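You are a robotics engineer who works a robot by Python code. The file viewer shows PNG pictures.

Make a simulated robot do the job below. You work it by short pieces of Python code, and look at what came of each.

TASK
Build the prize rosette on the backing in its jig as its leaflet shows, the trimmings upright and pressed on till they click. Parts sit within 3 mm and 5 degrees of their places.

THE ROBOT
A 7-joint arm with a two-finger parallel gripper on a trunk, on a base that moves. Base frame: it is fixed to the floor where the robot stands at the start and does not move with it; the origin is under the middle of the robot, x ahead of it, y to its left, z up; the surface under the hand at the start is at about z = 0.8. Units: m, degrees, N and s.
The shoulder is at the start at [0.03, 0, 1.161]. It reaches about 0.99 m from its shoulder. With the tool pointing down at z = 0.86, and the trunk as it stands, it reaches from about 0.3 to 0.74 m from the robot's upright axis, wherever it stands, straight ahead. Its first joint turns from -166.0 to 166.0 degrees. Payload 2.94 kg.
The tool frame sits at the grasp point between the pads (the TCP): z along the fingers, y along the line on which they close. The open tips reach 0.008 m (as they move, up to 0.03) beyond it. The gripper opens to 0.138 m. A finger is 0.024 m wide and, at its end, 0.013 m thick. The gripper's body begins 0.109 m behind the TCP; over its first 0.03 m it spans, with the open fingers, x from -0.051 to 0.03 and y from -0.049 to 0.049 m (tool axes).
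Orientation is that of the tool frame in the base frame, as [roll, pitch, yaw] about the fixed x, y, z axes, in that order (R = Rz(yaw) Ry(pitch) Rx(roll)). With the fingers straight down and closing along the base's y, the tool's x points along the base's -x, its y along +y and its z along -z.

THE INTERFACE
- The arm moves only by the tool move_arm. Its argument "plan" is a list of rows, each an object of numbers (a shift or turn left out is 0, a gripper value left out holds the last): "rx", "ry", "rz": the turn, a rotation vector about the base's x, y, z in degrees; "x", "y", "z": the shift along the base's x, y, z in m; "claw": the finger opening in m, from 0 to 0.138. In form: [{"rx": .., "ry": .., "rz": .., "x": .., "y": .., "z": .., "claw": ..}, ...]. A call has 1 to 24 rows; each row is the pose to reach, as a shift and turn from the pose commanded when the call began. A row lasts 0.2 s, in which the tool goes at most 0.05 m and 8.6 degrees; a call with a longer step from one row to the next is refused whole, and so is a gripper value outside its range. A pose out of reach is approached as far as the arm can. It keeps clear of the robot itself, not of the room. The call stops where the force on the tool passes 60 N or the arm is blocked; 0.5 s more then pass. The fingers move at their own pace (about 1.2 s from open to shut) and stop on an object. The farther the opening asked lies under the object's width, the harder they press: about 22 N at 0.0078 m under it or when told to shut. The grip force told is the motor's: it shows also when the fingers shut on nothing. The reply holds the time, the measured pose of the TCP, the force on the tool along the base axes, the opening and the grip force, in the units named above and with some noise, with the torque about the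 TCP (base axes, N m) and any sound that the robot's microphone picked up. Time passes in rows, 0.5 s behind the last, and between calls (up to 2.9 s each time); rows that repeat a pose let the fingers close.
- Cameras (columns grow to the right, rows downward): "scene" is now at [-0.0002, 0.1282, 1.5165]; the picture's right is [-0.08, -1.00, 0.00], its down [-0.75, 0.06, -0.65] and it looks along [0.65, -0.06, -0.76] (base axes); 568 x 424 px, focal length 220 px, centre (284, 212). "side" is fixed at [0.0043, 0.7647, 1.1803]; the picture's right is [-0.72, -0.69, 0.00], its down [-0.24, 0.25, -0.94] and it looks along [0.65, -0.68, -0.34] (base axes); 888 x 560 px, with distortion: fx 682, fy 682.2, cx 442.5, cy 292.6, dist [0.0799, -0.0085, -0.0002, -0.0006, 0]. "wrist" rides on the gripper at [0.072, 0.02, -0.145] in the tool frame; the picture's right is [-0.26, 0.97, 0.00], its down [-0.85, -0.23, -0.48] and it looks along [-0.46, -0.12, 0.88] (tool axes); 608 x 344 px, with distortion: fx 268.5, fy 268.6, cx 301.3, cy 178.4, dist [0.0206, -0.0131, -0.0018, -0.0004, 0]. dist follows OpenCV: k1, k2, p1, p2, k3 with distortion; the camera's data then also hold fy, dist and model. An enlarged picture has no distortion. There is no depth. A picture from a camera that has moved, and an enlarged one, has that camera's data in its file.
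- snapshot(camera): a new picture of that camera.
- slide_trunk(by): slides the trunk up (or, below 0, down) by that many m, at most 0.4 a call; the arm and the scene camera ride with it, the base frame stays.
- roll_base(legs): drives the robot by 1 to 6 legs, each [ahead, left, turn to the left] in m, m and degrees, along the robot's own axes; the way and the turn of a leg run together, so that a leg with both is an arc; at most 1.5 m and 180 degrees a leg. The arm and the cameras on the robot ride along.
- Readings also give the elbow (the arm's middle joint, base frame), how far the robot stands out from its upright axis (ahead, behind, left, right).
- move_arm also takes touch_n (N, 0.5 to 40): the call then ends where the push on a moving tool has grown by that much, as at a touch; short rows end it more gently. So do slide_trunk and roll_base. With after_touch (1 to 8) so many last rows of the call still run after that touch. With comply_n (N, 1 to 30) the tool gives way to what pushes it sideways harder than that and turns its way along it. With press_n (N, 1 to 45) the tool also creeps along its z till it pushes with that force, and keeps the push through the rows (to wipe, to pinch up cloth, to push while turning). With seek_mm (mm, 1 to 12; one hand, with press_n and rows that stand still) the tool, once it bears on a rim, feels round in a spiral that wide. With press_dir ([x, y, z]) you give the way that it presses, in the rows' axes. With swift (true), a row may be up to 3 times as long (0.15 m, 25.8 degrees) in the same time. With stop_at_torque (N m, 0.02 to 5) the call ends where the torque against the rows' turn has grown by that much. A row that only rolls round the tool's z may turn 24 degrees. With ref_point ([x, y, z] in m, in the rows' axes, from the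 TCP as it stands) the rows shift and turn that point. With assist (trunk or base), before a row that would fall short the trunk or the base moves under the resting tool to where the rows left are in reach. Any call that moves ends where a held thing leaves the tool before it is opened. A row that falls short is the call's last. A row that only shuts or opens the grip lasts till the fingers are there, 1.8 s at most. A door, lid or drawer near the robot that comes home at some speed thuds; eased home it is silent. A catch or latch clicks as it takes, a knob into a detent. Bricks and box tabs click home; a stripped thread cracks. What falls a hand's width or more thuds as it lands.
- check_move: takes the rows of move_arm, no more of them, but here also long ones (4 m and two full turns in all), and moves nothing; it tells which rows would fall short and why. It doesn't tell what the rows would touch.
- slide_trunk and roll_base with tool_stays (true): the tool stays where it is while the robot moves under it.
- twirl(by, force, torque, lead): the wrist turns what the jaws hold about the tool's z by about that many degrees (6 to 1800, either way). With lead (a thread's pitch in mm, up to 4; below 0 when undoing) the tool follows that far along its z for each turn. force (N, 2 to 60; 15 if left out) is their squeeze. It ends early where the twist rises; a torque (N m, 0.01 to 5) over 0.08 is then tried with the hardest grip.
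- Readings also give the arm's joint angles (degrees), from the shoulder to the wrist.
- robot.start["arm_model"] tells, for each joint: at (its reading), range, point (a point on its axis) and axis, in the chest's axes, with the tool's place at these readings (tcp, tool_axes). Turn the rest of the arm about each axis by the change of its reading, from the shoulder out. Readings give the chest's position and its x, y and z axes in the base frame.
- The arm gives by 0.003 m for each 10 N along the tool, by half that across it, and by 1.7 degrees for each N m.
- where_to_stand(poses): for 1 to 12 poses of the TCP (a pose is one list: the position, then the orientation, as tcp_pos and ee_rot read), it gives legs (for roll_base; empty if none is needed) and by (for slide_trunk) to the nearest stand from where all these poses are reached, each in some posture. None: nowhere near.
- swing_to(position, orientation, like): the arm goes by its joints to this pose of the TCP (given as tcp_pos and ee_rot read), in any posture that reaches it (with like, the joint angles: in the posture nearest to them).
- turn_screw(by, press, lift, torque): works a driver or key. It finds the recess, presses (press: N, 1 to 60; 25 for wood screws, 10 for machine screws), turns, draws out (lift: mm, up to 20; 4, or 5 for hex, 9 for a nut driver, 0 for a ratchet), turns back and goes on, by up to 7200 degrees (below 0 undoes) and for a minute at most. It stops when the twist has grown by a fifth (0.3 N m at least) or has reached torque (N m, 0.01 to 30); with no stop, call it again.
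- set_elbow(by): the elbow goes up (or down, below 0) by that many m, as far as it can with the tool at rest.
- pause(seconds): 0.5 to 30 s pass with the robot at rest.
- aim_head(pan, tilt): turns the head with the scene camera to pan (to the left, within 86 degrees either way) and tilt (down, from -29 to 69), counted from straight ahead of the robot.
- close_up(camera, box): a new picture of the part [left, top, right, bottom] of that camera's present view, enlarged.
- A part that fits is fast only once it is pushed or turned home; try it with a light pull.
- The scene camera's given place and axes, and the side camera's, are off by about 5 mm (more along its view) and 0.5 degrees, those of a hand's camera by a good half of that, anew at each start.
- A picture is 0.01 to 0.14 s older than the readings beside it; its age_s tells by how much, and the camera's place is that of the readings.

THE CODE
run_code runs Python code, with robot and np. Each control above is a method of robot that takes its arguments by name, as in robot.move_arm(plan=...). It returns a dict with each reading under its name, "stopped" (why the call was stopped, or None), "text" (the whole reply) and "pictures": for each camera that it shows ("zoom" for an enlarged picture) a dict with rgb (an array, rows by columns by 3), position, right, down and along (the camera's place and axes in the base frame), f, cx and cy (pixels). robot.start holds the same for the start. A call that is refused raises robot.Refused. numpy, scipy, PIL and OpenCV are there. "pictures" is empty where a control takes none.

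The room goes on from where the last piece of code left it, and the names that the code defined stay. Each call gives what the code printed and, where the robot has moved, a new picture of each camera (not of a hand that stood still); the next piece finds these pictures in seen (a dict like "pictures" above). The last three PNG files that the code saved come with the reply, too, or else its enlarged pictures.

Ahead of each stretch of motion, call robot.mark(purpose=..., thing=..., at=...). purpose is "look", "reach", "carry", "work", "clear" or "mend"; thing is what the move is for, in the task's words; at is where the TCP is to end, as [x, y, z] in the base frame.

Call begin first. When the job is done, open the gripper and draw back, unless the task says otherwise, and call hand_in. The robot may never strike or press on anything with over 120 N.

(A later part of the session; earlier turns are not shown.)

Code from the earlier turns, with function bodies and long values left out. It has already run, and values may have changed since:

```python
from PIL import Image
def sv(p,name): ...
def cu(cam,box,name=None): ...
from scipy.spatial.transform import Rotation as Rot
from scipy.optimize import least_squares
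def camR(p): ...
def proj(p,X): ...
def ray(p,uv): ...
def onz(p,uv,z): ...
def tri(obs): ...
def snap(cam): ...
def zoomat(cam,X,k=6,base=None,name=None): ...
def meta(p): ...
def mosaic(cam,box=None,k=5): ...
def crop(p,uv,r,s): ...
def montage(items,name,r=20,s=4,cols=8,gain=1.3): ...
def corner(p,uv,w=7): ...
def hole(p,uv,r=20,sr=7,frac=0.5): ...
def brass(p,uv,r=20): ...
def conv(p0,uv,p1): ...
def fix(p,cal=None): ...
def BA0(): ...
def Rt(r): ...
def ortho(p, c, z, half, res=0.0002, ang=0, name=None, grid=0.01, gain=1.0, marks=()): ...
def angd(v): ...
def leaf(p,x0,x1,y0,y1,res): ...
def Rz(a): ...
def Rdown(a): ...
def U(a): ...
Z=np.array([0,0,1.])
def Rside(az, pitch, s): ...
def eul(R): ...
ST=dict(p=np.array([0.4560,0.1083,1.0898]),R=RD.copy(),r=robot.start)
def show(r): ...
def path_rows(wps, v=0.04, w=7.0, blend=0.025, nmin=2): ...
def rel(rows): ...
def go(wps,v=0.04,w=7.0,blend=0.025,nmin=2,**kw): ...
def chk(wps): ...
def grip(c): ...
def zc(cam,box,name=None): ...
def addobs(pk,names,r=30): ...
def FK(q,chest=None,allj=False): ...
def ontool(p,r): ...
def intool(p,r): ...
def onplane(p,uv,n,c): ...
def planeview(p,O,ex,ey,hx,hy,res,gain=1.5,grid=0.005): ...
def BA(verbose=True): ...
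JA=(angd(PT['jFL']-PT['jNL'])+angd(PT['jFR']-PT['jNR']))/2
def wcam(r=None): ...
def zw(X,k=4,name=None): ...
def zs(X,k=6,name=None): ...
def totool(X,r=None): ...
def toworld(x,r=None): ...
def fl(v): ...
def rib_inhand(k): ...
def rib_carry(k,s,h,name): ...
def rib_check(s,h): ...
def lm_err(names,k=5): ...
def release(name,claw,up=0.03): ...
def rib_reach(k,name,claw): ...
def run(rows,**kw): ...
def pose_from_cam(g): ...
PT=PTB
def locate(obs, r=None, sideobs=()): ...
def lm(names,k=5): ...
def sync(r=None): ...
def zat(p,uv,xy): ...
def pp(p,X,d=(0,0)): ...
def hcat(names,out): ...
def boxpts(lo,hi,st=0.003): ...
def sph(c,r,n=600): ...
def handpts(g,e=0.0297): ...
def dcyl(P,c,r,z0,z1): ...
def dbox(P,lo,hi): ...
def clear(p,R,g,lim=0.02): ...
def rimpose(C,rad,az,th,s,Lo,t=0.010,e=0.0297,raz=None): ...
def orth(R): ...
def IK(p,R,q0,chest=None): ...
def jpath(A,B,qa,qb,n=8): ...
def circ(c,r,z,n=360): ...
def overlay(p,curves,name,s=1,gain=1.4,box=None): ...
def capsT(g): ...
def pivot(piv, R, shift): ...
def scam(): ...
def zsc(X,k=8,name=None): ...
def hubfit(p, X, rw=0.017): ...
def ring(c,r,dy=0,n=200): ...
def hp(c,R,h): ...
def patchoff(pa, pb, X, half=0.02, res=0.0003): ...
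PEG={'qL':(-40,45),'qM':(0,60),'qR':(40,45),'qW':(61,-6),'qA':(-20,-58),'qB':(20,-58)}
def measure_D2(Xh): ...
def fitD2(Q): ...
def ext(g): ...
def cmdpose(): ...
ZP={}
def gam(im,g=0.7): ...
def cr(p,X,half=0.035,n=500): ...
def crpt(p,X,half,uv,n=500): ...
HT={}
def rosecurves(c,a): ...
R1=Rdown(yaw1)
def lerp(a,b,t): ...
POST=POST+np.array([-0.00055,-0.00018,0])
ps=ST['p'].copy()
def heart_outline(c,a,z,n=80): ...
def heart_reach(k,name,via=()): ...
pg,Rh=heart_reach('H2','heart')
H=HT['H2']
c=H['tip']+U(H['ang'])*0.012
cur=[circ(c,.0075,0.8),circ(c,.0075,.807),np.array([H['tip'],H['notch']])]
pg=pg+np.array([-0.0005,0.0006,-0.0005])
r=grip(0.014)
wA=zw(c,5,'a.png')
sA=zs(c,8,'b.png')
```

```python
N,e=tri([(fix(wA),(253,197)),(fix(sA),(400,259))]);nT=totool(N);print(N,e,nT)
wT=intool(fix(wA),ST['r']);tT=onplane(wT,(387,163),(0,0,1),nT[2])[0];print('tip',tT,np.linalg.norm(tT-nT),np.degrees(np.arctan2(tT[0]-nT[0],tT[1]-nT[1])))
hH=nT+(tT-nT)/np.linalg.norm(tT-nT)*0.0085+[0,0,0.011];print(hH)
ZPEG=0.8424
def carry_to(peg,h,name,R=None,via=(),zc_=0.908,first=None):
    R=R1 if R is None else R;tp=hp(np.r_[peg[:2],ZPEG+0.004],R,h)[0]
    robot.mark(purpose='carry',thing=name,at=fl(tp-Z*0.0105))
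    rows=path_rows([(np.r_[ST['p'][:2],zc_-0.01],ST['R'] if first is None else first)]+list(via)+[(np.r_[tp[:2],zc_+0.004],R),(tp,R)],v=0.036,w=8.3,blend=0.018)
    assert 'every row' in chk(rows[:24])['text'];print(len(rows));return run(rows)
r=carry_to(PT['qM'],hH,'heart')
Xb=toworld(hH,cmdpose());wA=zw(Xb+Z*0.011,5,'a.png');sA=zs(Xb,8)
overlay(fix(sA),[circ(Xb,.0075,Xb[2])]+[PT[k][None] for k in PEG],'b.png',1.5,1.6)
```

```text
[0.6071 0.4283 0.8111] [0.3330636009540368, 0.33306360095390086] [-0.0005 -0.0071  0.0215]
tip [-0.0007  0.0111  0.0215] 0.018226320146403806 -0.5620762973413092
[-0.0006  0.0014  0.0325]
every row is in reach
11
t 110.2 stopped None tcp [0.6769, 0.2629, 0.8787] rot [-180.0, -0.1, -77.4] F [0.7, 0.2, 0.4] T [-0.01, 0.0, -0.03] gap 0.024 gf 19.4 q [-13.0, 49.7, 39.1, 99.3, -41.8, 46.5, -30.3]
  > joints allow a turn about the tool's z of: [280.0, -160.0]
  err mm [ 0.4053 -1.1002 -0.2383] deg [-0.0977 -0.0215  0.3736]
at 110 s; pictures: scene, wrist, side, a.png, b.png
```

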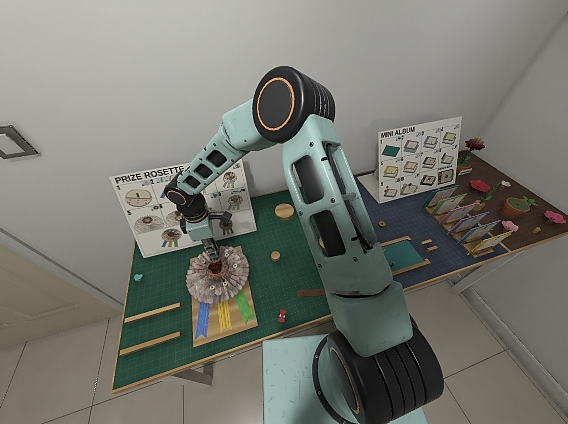

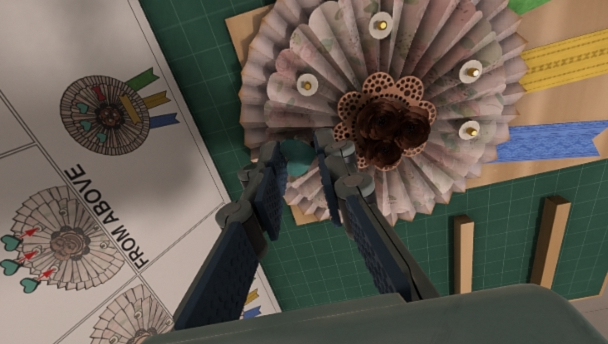

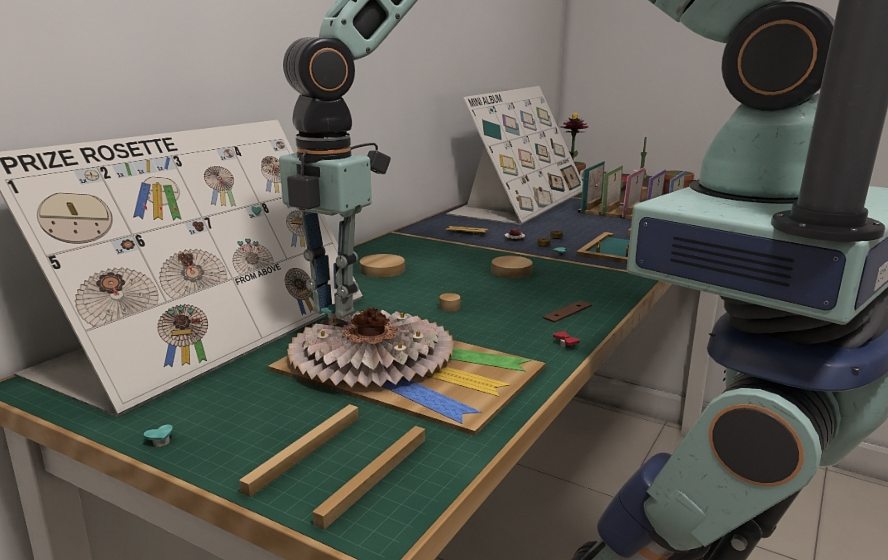

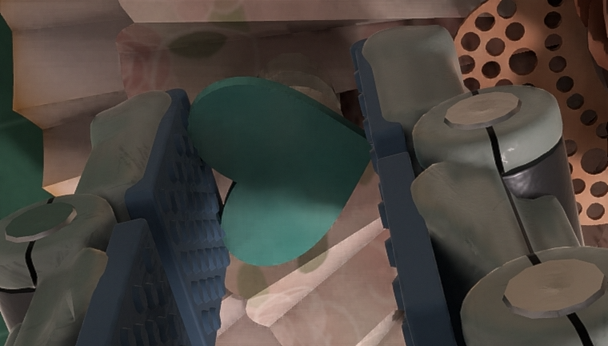

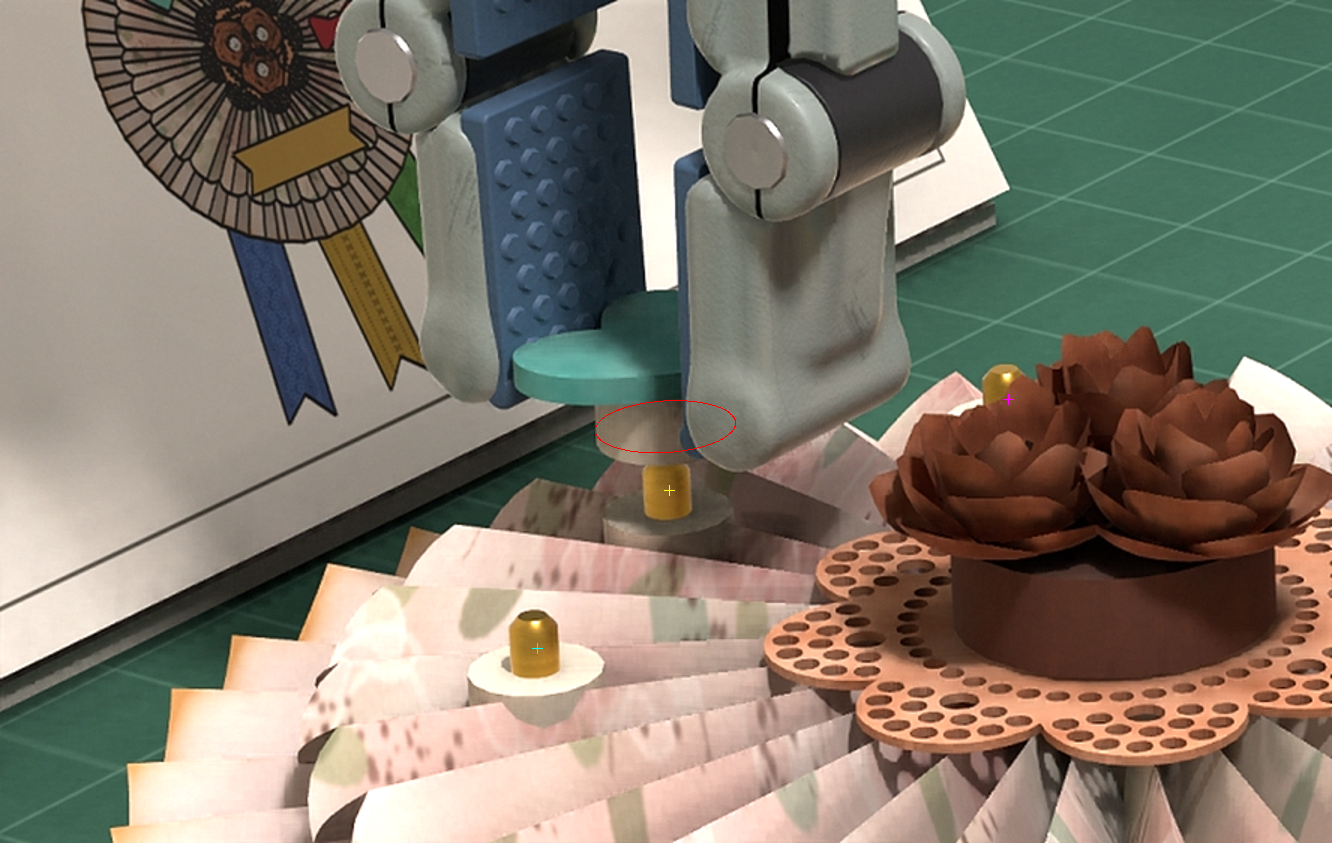

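```python
D2P=np.array([0,0,0,0.83895])
def pegs(v=None):
    v=D2P if v is None else v;a=JA+np.degrees(v[2])
    return {k:np.array([POST[0]+v[0],POST[1]+v[1],v[3]])+U(a)*y/1000-U(a+90)*x/1000 for k,(x,y) in PEG.items()}
def brass2(p,uv,r):
    for _ in range(2): uv=brass(p,uv,r)
    return uv
def solve(wn,sn,parts,show_='c.png'):
    # parts: list of (tool point guess, wrist pic, uv, side pic, uv)
    global D2P
    P=pegs();ow=[];os_=[];c=cmdpose()
    for k in wn: p=zw(P[k],5);ow.append((k,p,brass2(p,pp(ontool(p,c),P[k]),45)))
    for k in sn: p=zs(P[k],8);os_.append((k,fix(p),brass2(p,pp(p,P[k]),36)))
    montage(ow+os_,show_,r=40,s=2.2,gain=1.2)
    mk=lambda d:{'tcp_pos':c['tcp_pos']+d[:3],'ee_rot':eul(Rot.from_rotvec(d[3:6]).as_matrix()@Rz(0.25)@ST['R'])}
    def f(x):
        q=mk(x);P=pegs(x[6:10]);e=list(x[:6]/np.array([.001]*3+[.002]*3))+list((x[6:10]-[0,0,0,.83895])/[.0007,.0007,.05,.0001])
        for k,p,uv in ow: e+=list((pp(ontool(p,q),P[k])-uv)/0.9)
        for k,p,uv in os_: e+=list((proj(p,P[k])[0]-uv)/0.7)
        for i,(g,pw,a,ps_,b) in enumerate(parts):
            X=toworld(x[10+3*i:13+3*i],q);e+=list((x[10+3*i:13+3*i]-g)/0.002)+list((pp(ontool(pw,q),X)-a)/1.0)
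            if ps_ is not None: e+=list((pp(ps_,X)-b)/1.0)
        return e
    s=least_squares(f,np.r_[np.zeros(6),D2P,np.ravel([p[0] for p in parts])],x_scale=.001);x=s.x;D2P=x[6:10];PT.update(pegs())
    print('tool-cmd',x[:3]*1000,np.degrees(x[3:6]),'D2',x[6:8]*1000,round(np.degrees(x[8]),2),'maxres',np.abs(s.fun).max().round(2))
    return mk(x),x[10:].reshape(-1,3)
q,(nT,)=solve(['qR','qW','qA','qB'],['qL','qA','qB'],[(nT,wA,np.array([237,181.]),sA,np.array([601,329])/1.5)])
print(nT);hH=nT+[0,0.0085,0.011];Xb=toworld(hH,q);print((Xb-PT['qM'])*1000)
overlay(fix(sA),[circ(Xb,.0075,Xb[2])]+[PT[k][None] for k in PEG]+[toworld(nT,q)[None]],'b.png',3,1.6,box=(900,450,1800,1400))
overlay(fix(ontool(wA,q)),[circ(Xb,.0075,Xb[2]),toworld([nT,nT+[0,0.0198,0]],q),circ(PT['qM'],.007,.836)],'a.png',3,2,box=(400,100,1400,900))
```

```text
tool-cmd [-0.1412 -1.4024  0.8203] [-0.1626  0.0201  0.0994] D2 [ 0.959  -0.2197] 0.05 maxres 3.54
[-0.0015 -0.0078  0.024 ]
[-0.3851 -0.0561  5.847 ]
at 110 s; pictures: c.png, b.png, a.png
```

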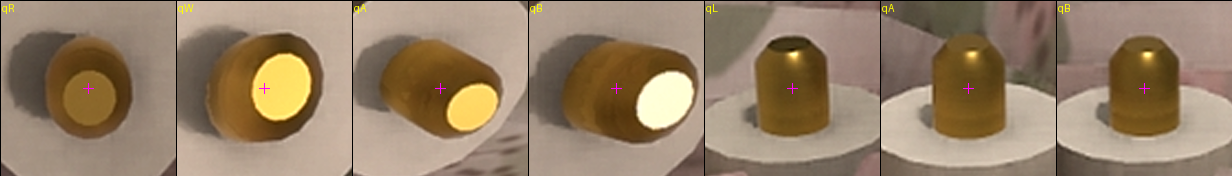

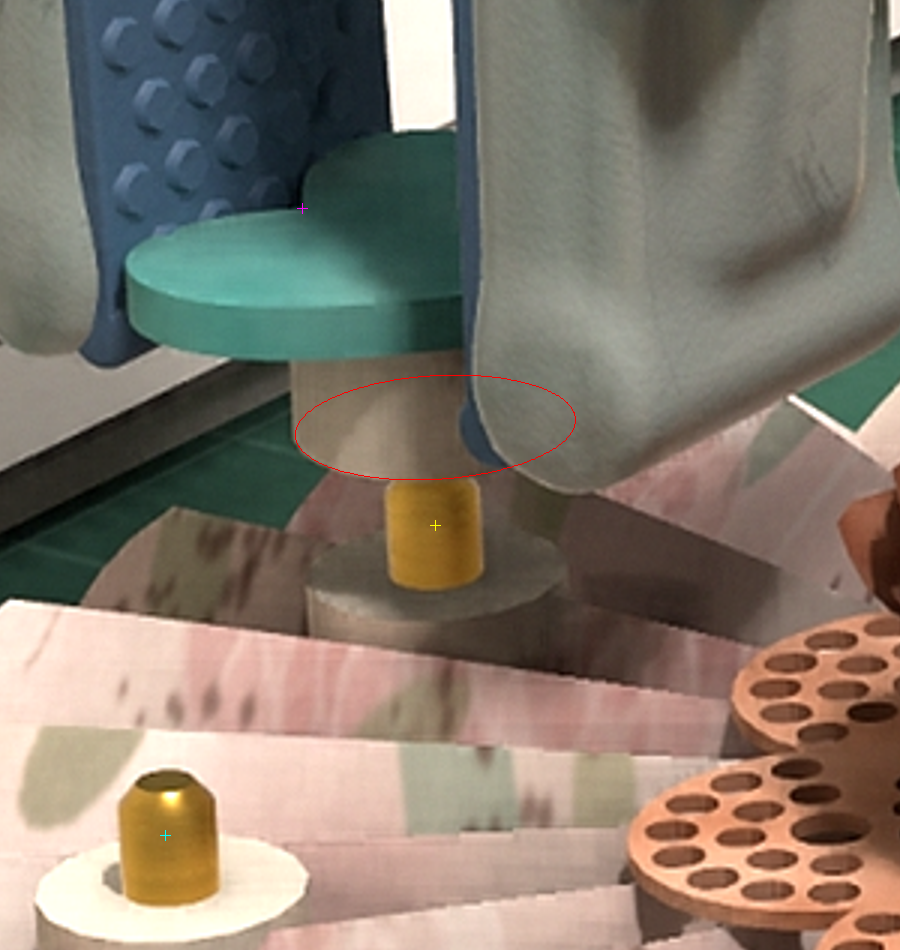

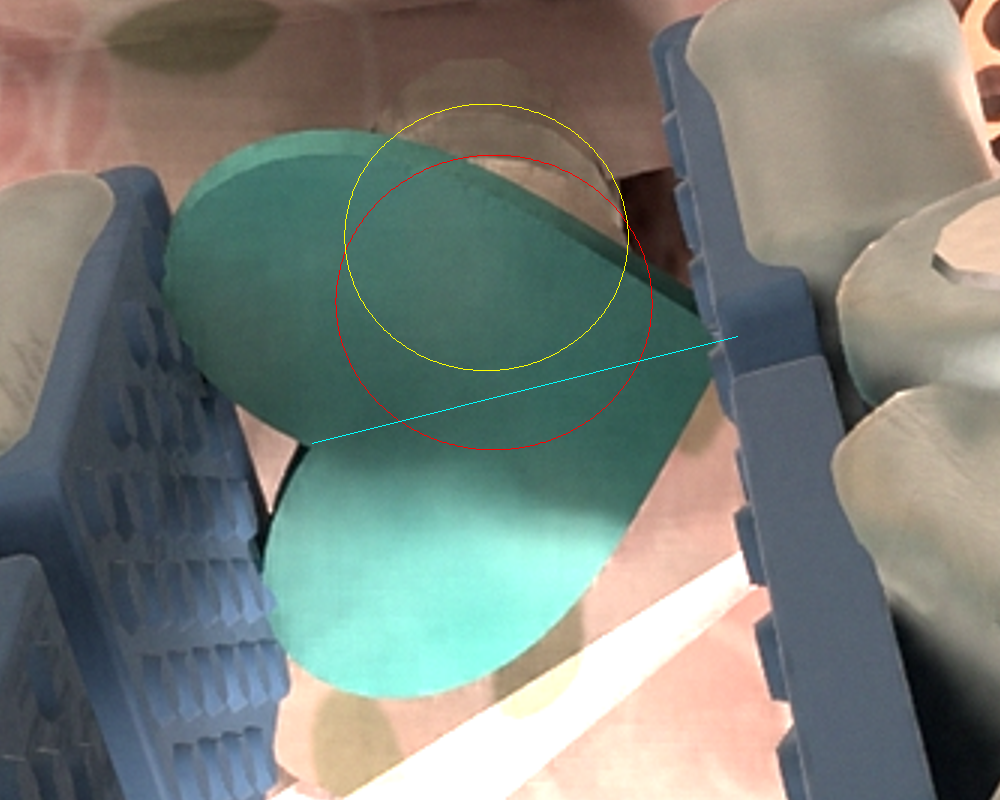

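```python
def press_on(Xb,peg,name,over=0.003,extra=(0,0,0)):
    d=np.r_[(peg-Xb)[:2],0]+extra;depth=Xb[2]-0.836;R=ST['R'];seat=ST['p']+d-Z*depth
    robot.mark(purpose='work',thing=name,at=fl(seat))
    r=go([(ST['p']+d-Z*0.0012,R),(seat-Z*over,R)],v=0.0025,blend=0.0005,touch_n=14);return seat
seat=press_on(Xb,PT['qM'],'heart',extra=(-0.0001,0,0));print(seat)
sA=zs(PT['qM'],8,'b.png');wA=zw(PT['qM'],4,'a.png')
```

```text
t 111.9 stopped None tcp [0.6766, 0.2629, 0.8698] rot [-180.0, -0.1, -77.4] F [-0.1, -0.4, 5.1] T [-0.02, 0.03, 0.03] gap 0.024 gf 18.9 q [-13.4, 50.7, 38.4, 99.0, -42.2, 45.8, -30.1]
  > joints allow a turn about the tool's z of: [280.0, -160.0]
  > heard: snap
  err mm [-0.1798 -1.1563  2.6541] deg [-0.0977 -0.0215  0.3736]
[0.6768 0.2641 0.8701]
at 112 s; pictures: scene, wrist, side, b.png, a.png
```

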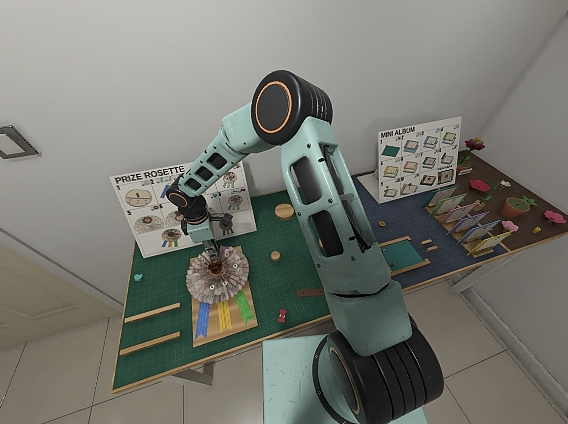

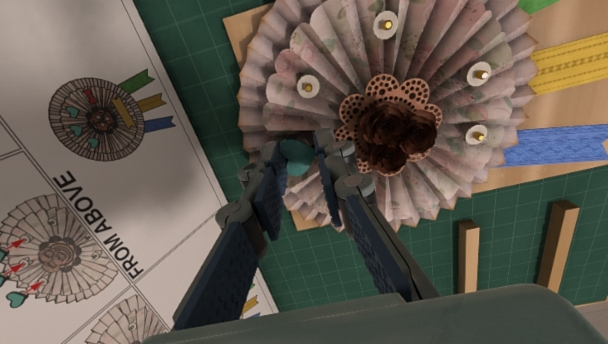

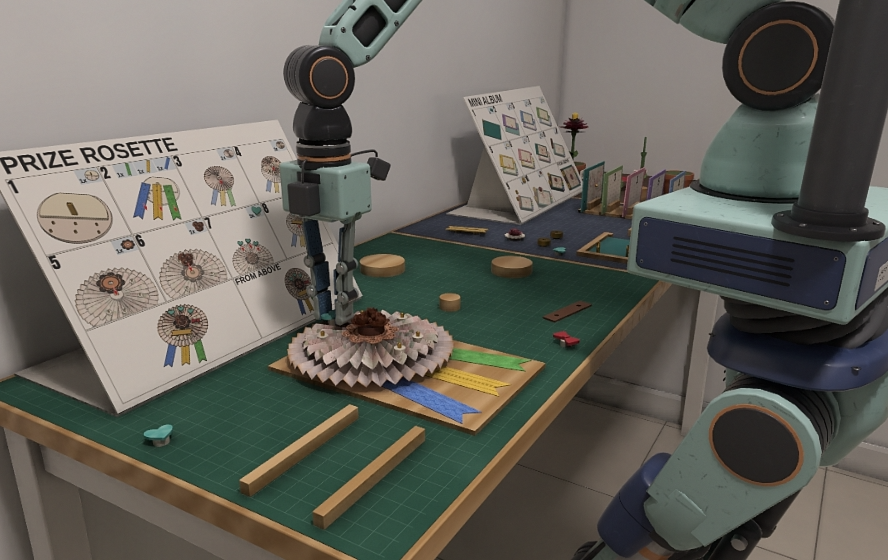

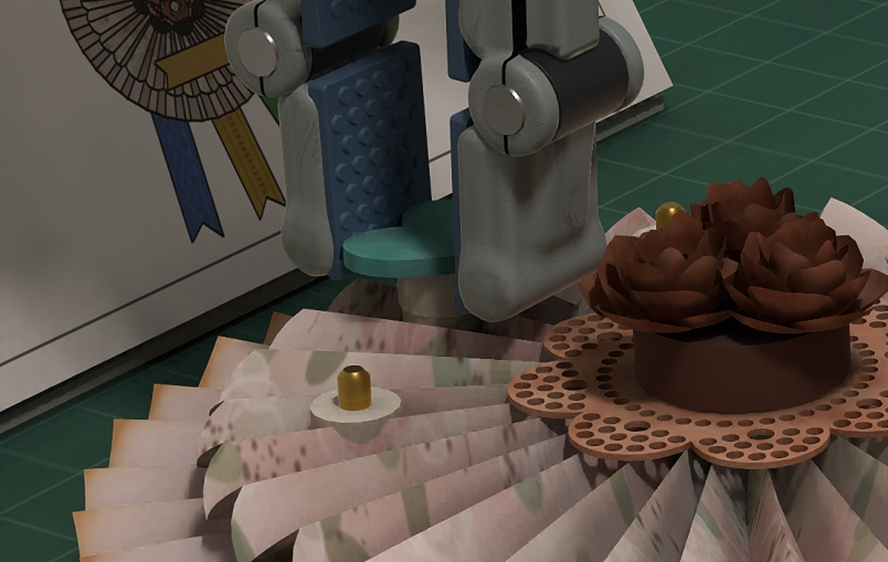

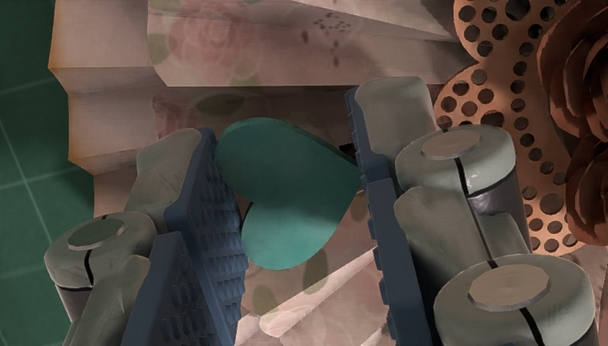

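```python
def pull_test(peg,up=0.0013):
    F=ST['r']['force'][2];rest=ST['p']+Z*max(F,0)*0.00033;a=zs(peg,8)
    r=run([(lerp(ST['p'],rest,.6),ST['R'],None),(rest+Z*up*.4,ST['R'],None),(rest+Z*up,ST['R'],None)]);b=zs(peg,8)
    Image.fromarray(gam(np.vstack([a['rgb'][130:480],b['rgb'][130:480]]))).resize((1332,1050),Image.BICUBIC).save('a.png');return rest
rest=pull_test(PT['qM'])
```

```text
t 112.9 stopped None tcp [0.6775, 0.2644, 0.8703] rot [179.9, -0.1, -77.5] F [-0.2, -0.6, -0.1] T [-0.01, 0.04, -0.02] gap 0.024 gf 19.1 q [-13.3, 50.5, 38.5, 99.1, -42.1, 45.9, -30.2]
  > joints allow a turn about the tool's z of: [280.0, -160.0]
  err mm [0.7202 0.3437 0.1711] deg [-0.1191  0.0763  0.2735]
at 113 s; pictures: scene, wrist, side, a.png
```

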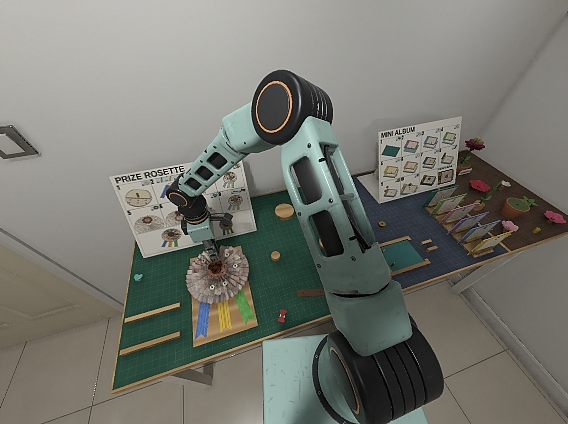

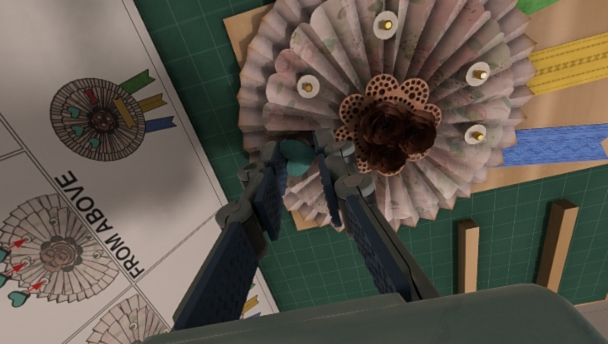

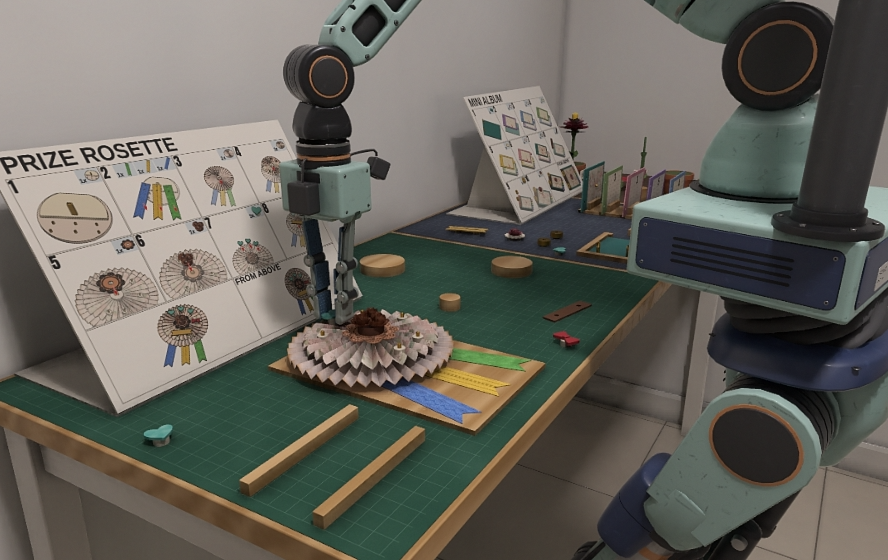

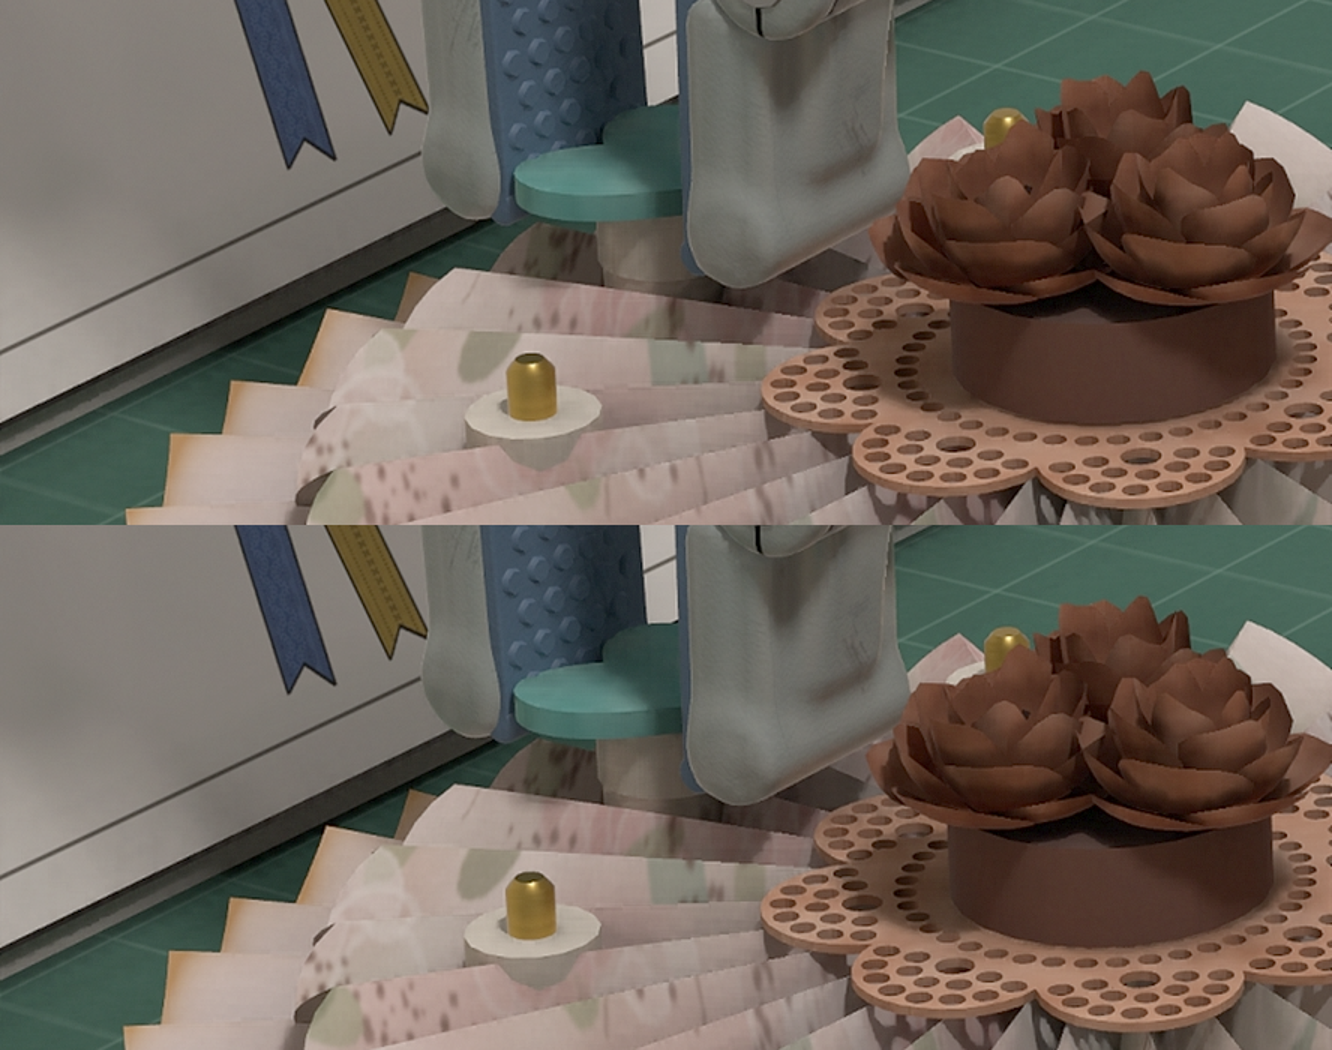

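```python
def letgo(rest,name,claw):
    robot.mark(purpose='clear',thing=name,at=fl(rest+Z*0.045));return run([(rest,ST['R'],None),(rest,ST['R'],claw)])
letgo(rest+Z*0.0003,'heart',0.030)
ST['p']=ST['p']+[0,-0.001,0.0007]
pg,Rh=heart_reach('H1','heart')
def heart_view(k,c):
    wA=zw(c,5);w=fix(ontool(wA,cmdpose()));z=HT[k]['tip'][2]
    im,tow=ortho(w,ST['p'],z,0.02,0.00005,angd(-ST['R'][:,1]),'a.png',0.005,2);return tow
tow=heart_view('H1',HT['H1']['tip']+U(HT['H1']['ang'])*0.012)
```

```text
t 113.6 stopped None tcp [0.6781, 0.2626, 0.8705] rot [179.9, -0.1, -77.5] F [-0.2, 0.0, 0.2] T [0.01, -0.03, 0.0] gap 0.0297 gf 0.1 q [-13.3, 50.7, 38.4, 98.9, -42.2, 45.8, -30.3]
  > joints allow a turn about the tool's z of: [280.0, -160.0]
  err mm [ 1.3202 -1.4563  1.3711] deg [-0.1191  0.0763  0.2735]
every row is in reach
12
t 116.5 stopped None tcp [0.625, 0.5207, 0.85] rot [-179.6, 0.3, -97.1] F [-0.1, -0.1, -0.4] T [0.0, 0.02, 0.02] gap 0.0358 gf 0.2 q [-48.8, 74.8, 33.7, 44.4, -35.6, 67.8, -9.1]
  > joints allow a turn about the tool's z of: [200.0, -170.0]
  err mm [-0.0615 -0.8117  0.5   ] deg [ 0.2471 -0.4347  0.3093]
at 116 s; pictures: scene, wrist, side, a.png
```

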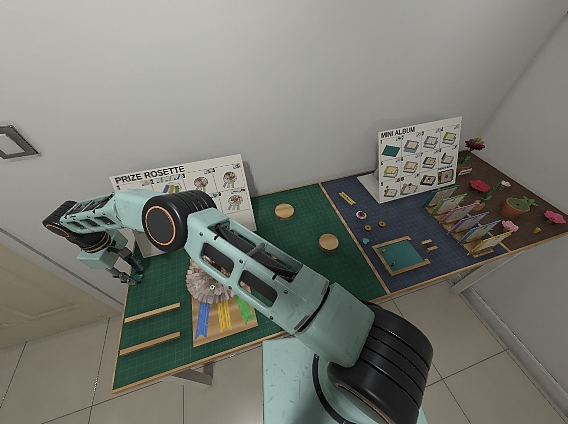

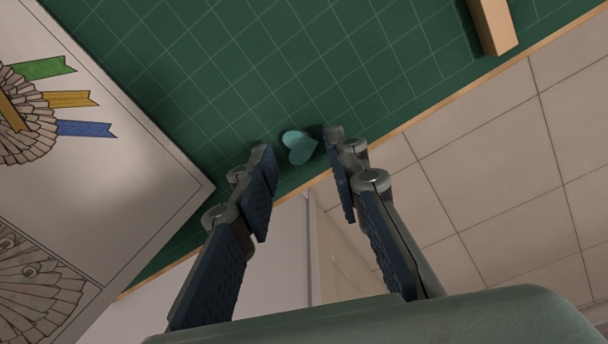

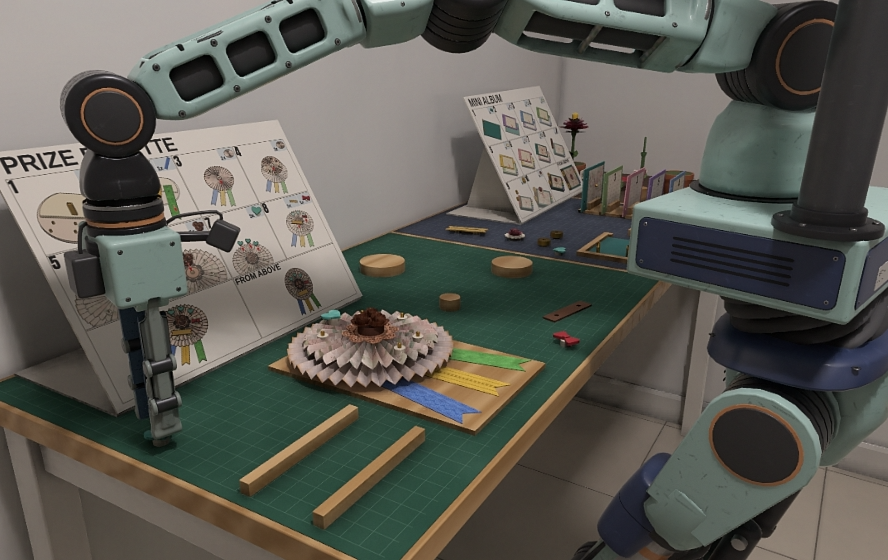

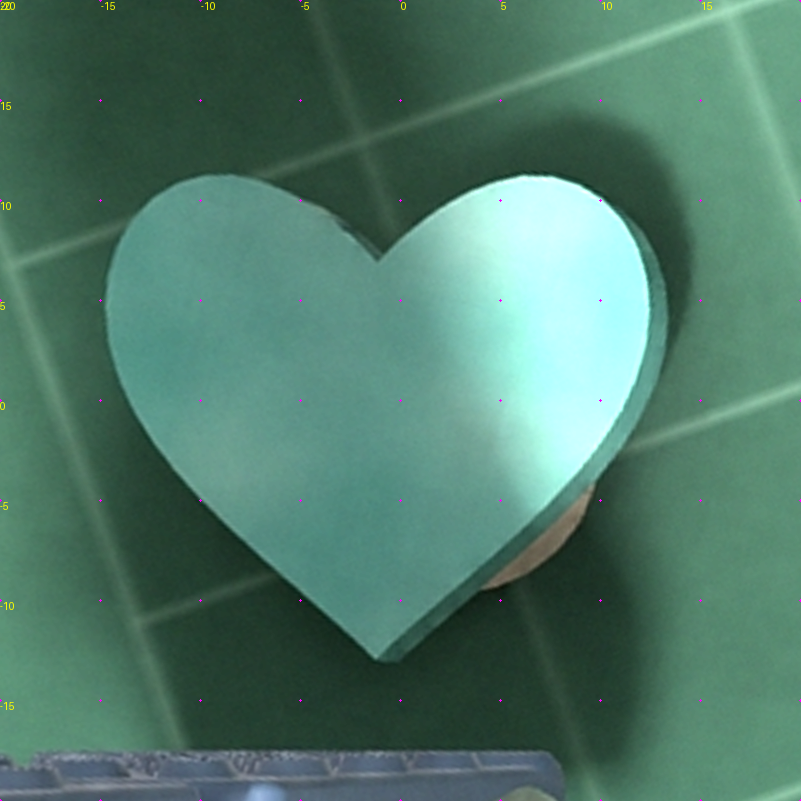

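```python
c=tow([(378,417)])[0]
r=go([(np.r_[c[:2],0.8335],Rh)],v=0.006,touch_n=4)
assert not r['stopped']
r=grip(0.014);assert 0.022<r['finger_gap']<0.026
nT=np.array([-0.0003,-0.0078,0.024]);hH=nT+[0,0.0085,0.011]
r=carry_to(PT['qL'],hH,'heart')
def notch_view():
    c=cmdpose();X=toworld(nT,c);wA=zw(X,5);sA=zs(X,8);a=pp(ontool(wA,c),X);b=pp(sA,X)
    montage([('w',wA,a),('s',sA,b)],'a.png',r=100,s=4,gain=1.8);return wA,a,sA,b
wA,a,sA,b=notch_view()
```

```text
t 118.0 stopped None tcp [0.6238, 0.5234, 0.8334] rot [-179.6, 0.3, -97.1] F [0.1, 0.1, -0.2] T [0.01, -0.02, -0.01] gap 0.0358 gf 0.1 q [-49.3, 76.6, 33.3, 43.4, -35.8, 66.8, -9.3]
  > joints allow a turn about the tool's z of: [200.0, -170.0]
  err mm [-0.5605  0.6879 -0.1   ] deg [ 0.2471 -0.4347  0.3093]
t 118.8 stopped None tcp [0.6237, 0.5234, 0.8335] rot [-179.6, 0.3, -97.1] F [-0.3, -0.7, -0.6] T [-0.01, -0.01, 0.0] gap 0.0243 gf 19.8 q [-49.3, 76.6, 33.3, 43.4, -35.8, 66.8, -9.2]
  > mean force: [0.05, 0.02, 0.06]
  > joints allow a turn about the tool's z of: [200.0, -170.0]
  err mm [-0.6605  0.6879 -0.    ] deg [ 0.2471 -0.4347  0.3093]
every row is in reach
12
t 121.7 stopped None tcp [0.6535, 0.2992, 0.8825] rot [-179.9, -0.2, -77.7] F [-0.6, -0.2, 0.5] T [0.02, 0.0, 0.01] gap 0.0243 gf 19.6 q [-17.9, 50.3, 39.3, 97.2, -41.2, 48.0, -26.4]
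  > joints allow a turn about the tool's z of: [270.0, -160.0]
  err mm [ 0.3436 -0.3157  1.1   ] deg [-0.1742 -0.1402  0.0738]
at 122 s; pictures: scene, wrist, side, a.png
```

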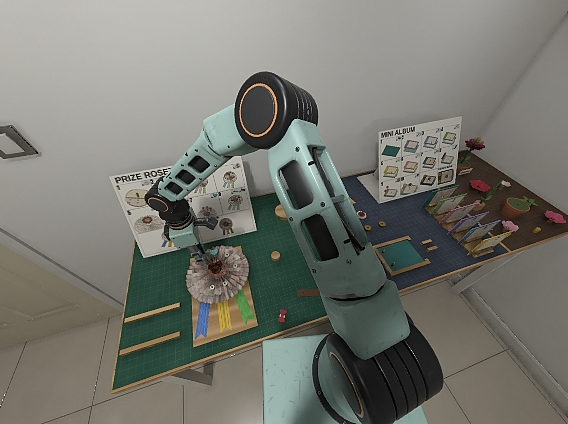

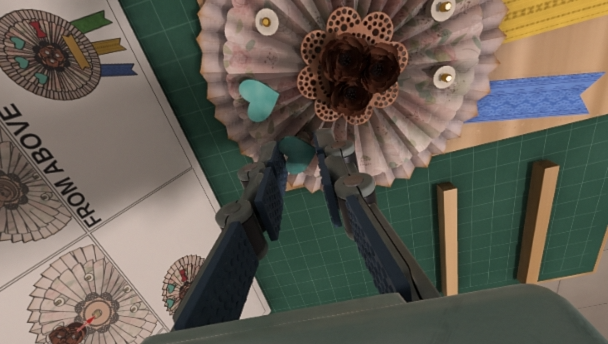

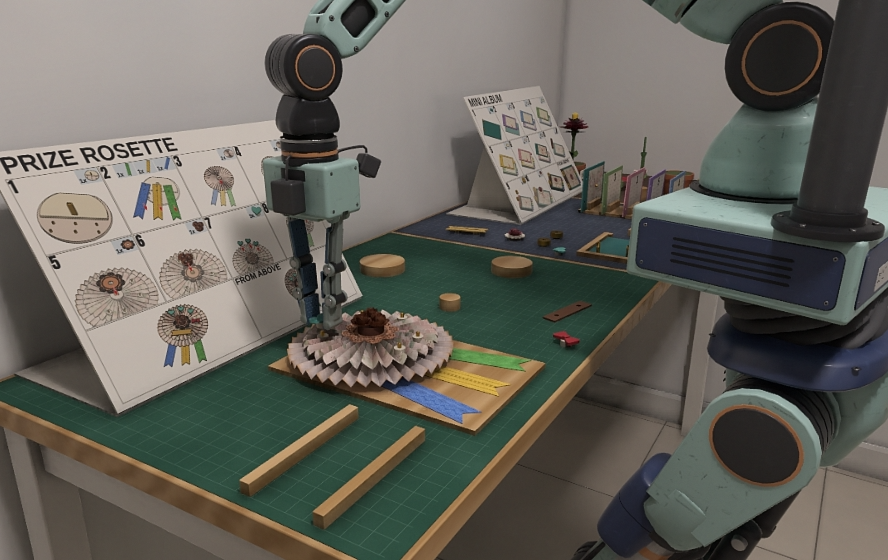

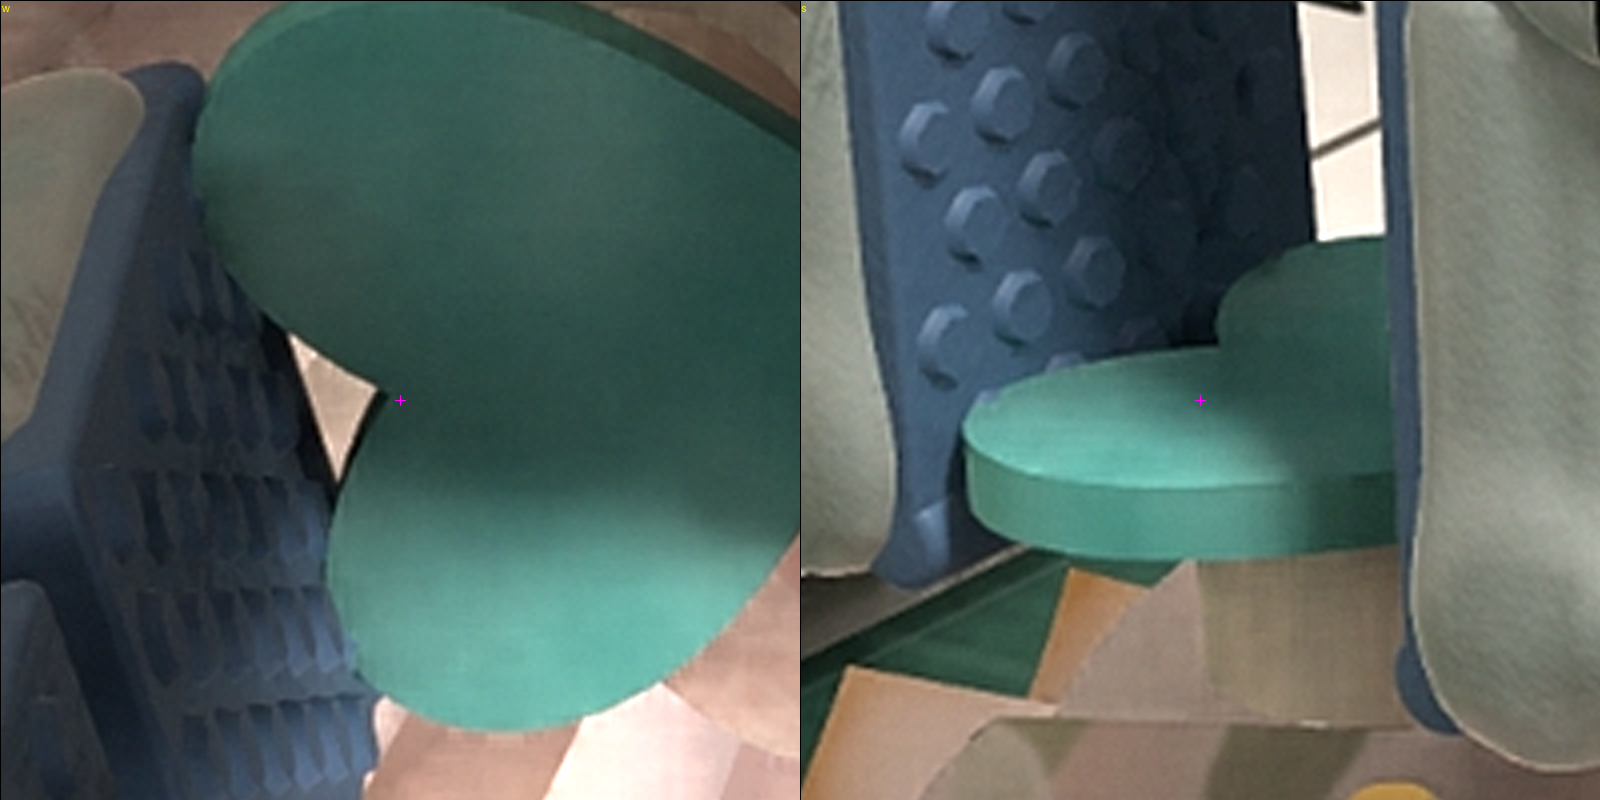

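```python
def heart_fit(peg,wn,sn,da,db):
    global nT,hH
    q,(nT,)=solve(wn,sn,[(nT,wA,a+np.array(da)/4,sA,b+np.array(db)/4)])
    hH=nT+[0,0.0085,0.011];Xb=toworld(hH,q);print(nT,(Xb-PT[peg])*1000,'yaw',q['ee_rot'][2]+90-JA)
    overlay(fix(sA),[circ(Xb,.0075,Xb[2])]+[PT[k][None] for k in PEG]+[toworld(nT,q)[None]],'b.png',2.5,1.6,box=(800,550,1700,1400));return Xb
Xb=heart_fit('qL',['qR','qA','qB'],['qL','qA','qB'],(-12,-7),(20,-55))
```

```text
tool-cmd [ 0.4092 -0.7209  1.4921] [0.0421 0.0579 0.0698] D2 [ 1.4897 -0.4062] -0.31 maxres 2.71
[ 0.0003 -0.0079  0.0236] [-0.234  -0.8776  9.3189] yaw 0.01980667312665041
at 122 s; pictures: c.png, b.png
```

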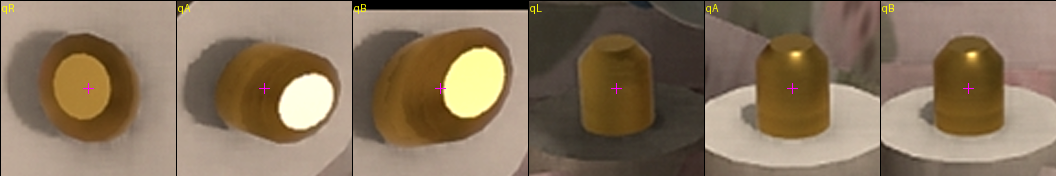

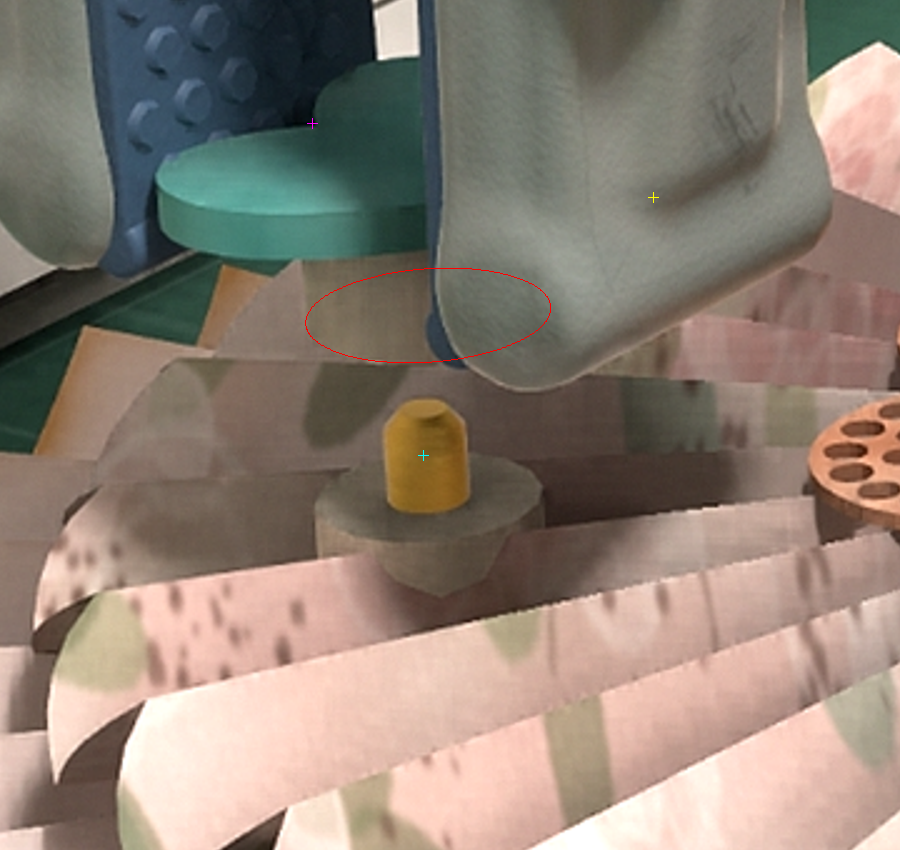

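```python
PEG['qL']=(-40.15,44.6);PEG['qR']=(40.15,44.6)
Xb=heart_fit('qL',['qR','qA','qB'],['qL','qA','qB'],(-12,-7),(20,-55))
seat=press_on(Xb,PT['qL'],'heart',over=0.0035)
if 'snap' in ST['r']['text']: rest=pull_test(PT['qL'])
```

```text
tool-cmd [ 0.3241 -0.7625  1.1687] [0.0698 0.0503 0.0262] D2 [ 1.548  -0.2992] -0.23 maxres 2.9
[ 0.0004 -0.0079  0.0234] [ 0.1552 -1.1742  9.2251] yaw -0.023789009625788893
t 123.6 stopped None tcp [0.6531, 0.3018, 0.8689] rot [-179.9, -0.1, -77.7] F [-0.7, -0.7, 9.5] T [-0.02, 0.0, 0.0] gap 0.0243 gf 19.4 q [-18.9, 51.7, 38.3, 96.8, -42.0, 46.9, -25.8]
  > joints allow a turn about the tool's z of: [270.0, -160.0]
  > heard: snap
  err mm [0.0988 1.1102 3.1996] deg [-0.0765 -0.119   0.0737]
t 124.3 stopped None tcp [0.653, 0.3018, 0.8692] rot [180.0, -0.1, -77.7] F [-0.4, -0.6, 0.2] T [0.03, -0.01, -0.03] gap 0.0243 gf 19.9 q [-18.8, 51.5, 38.3, 96.9, -41.9, 47.0, -25.8]
  > joints allow a turn about the tool's z of: [270.0, -160.0]
  err mm [-0.0012  1.1102 -0.9354] deg [-0.0977 -0.0212  0.0736]
at 124 s; pictures: scene, wrist, side, c.png, b.png, a.png
```

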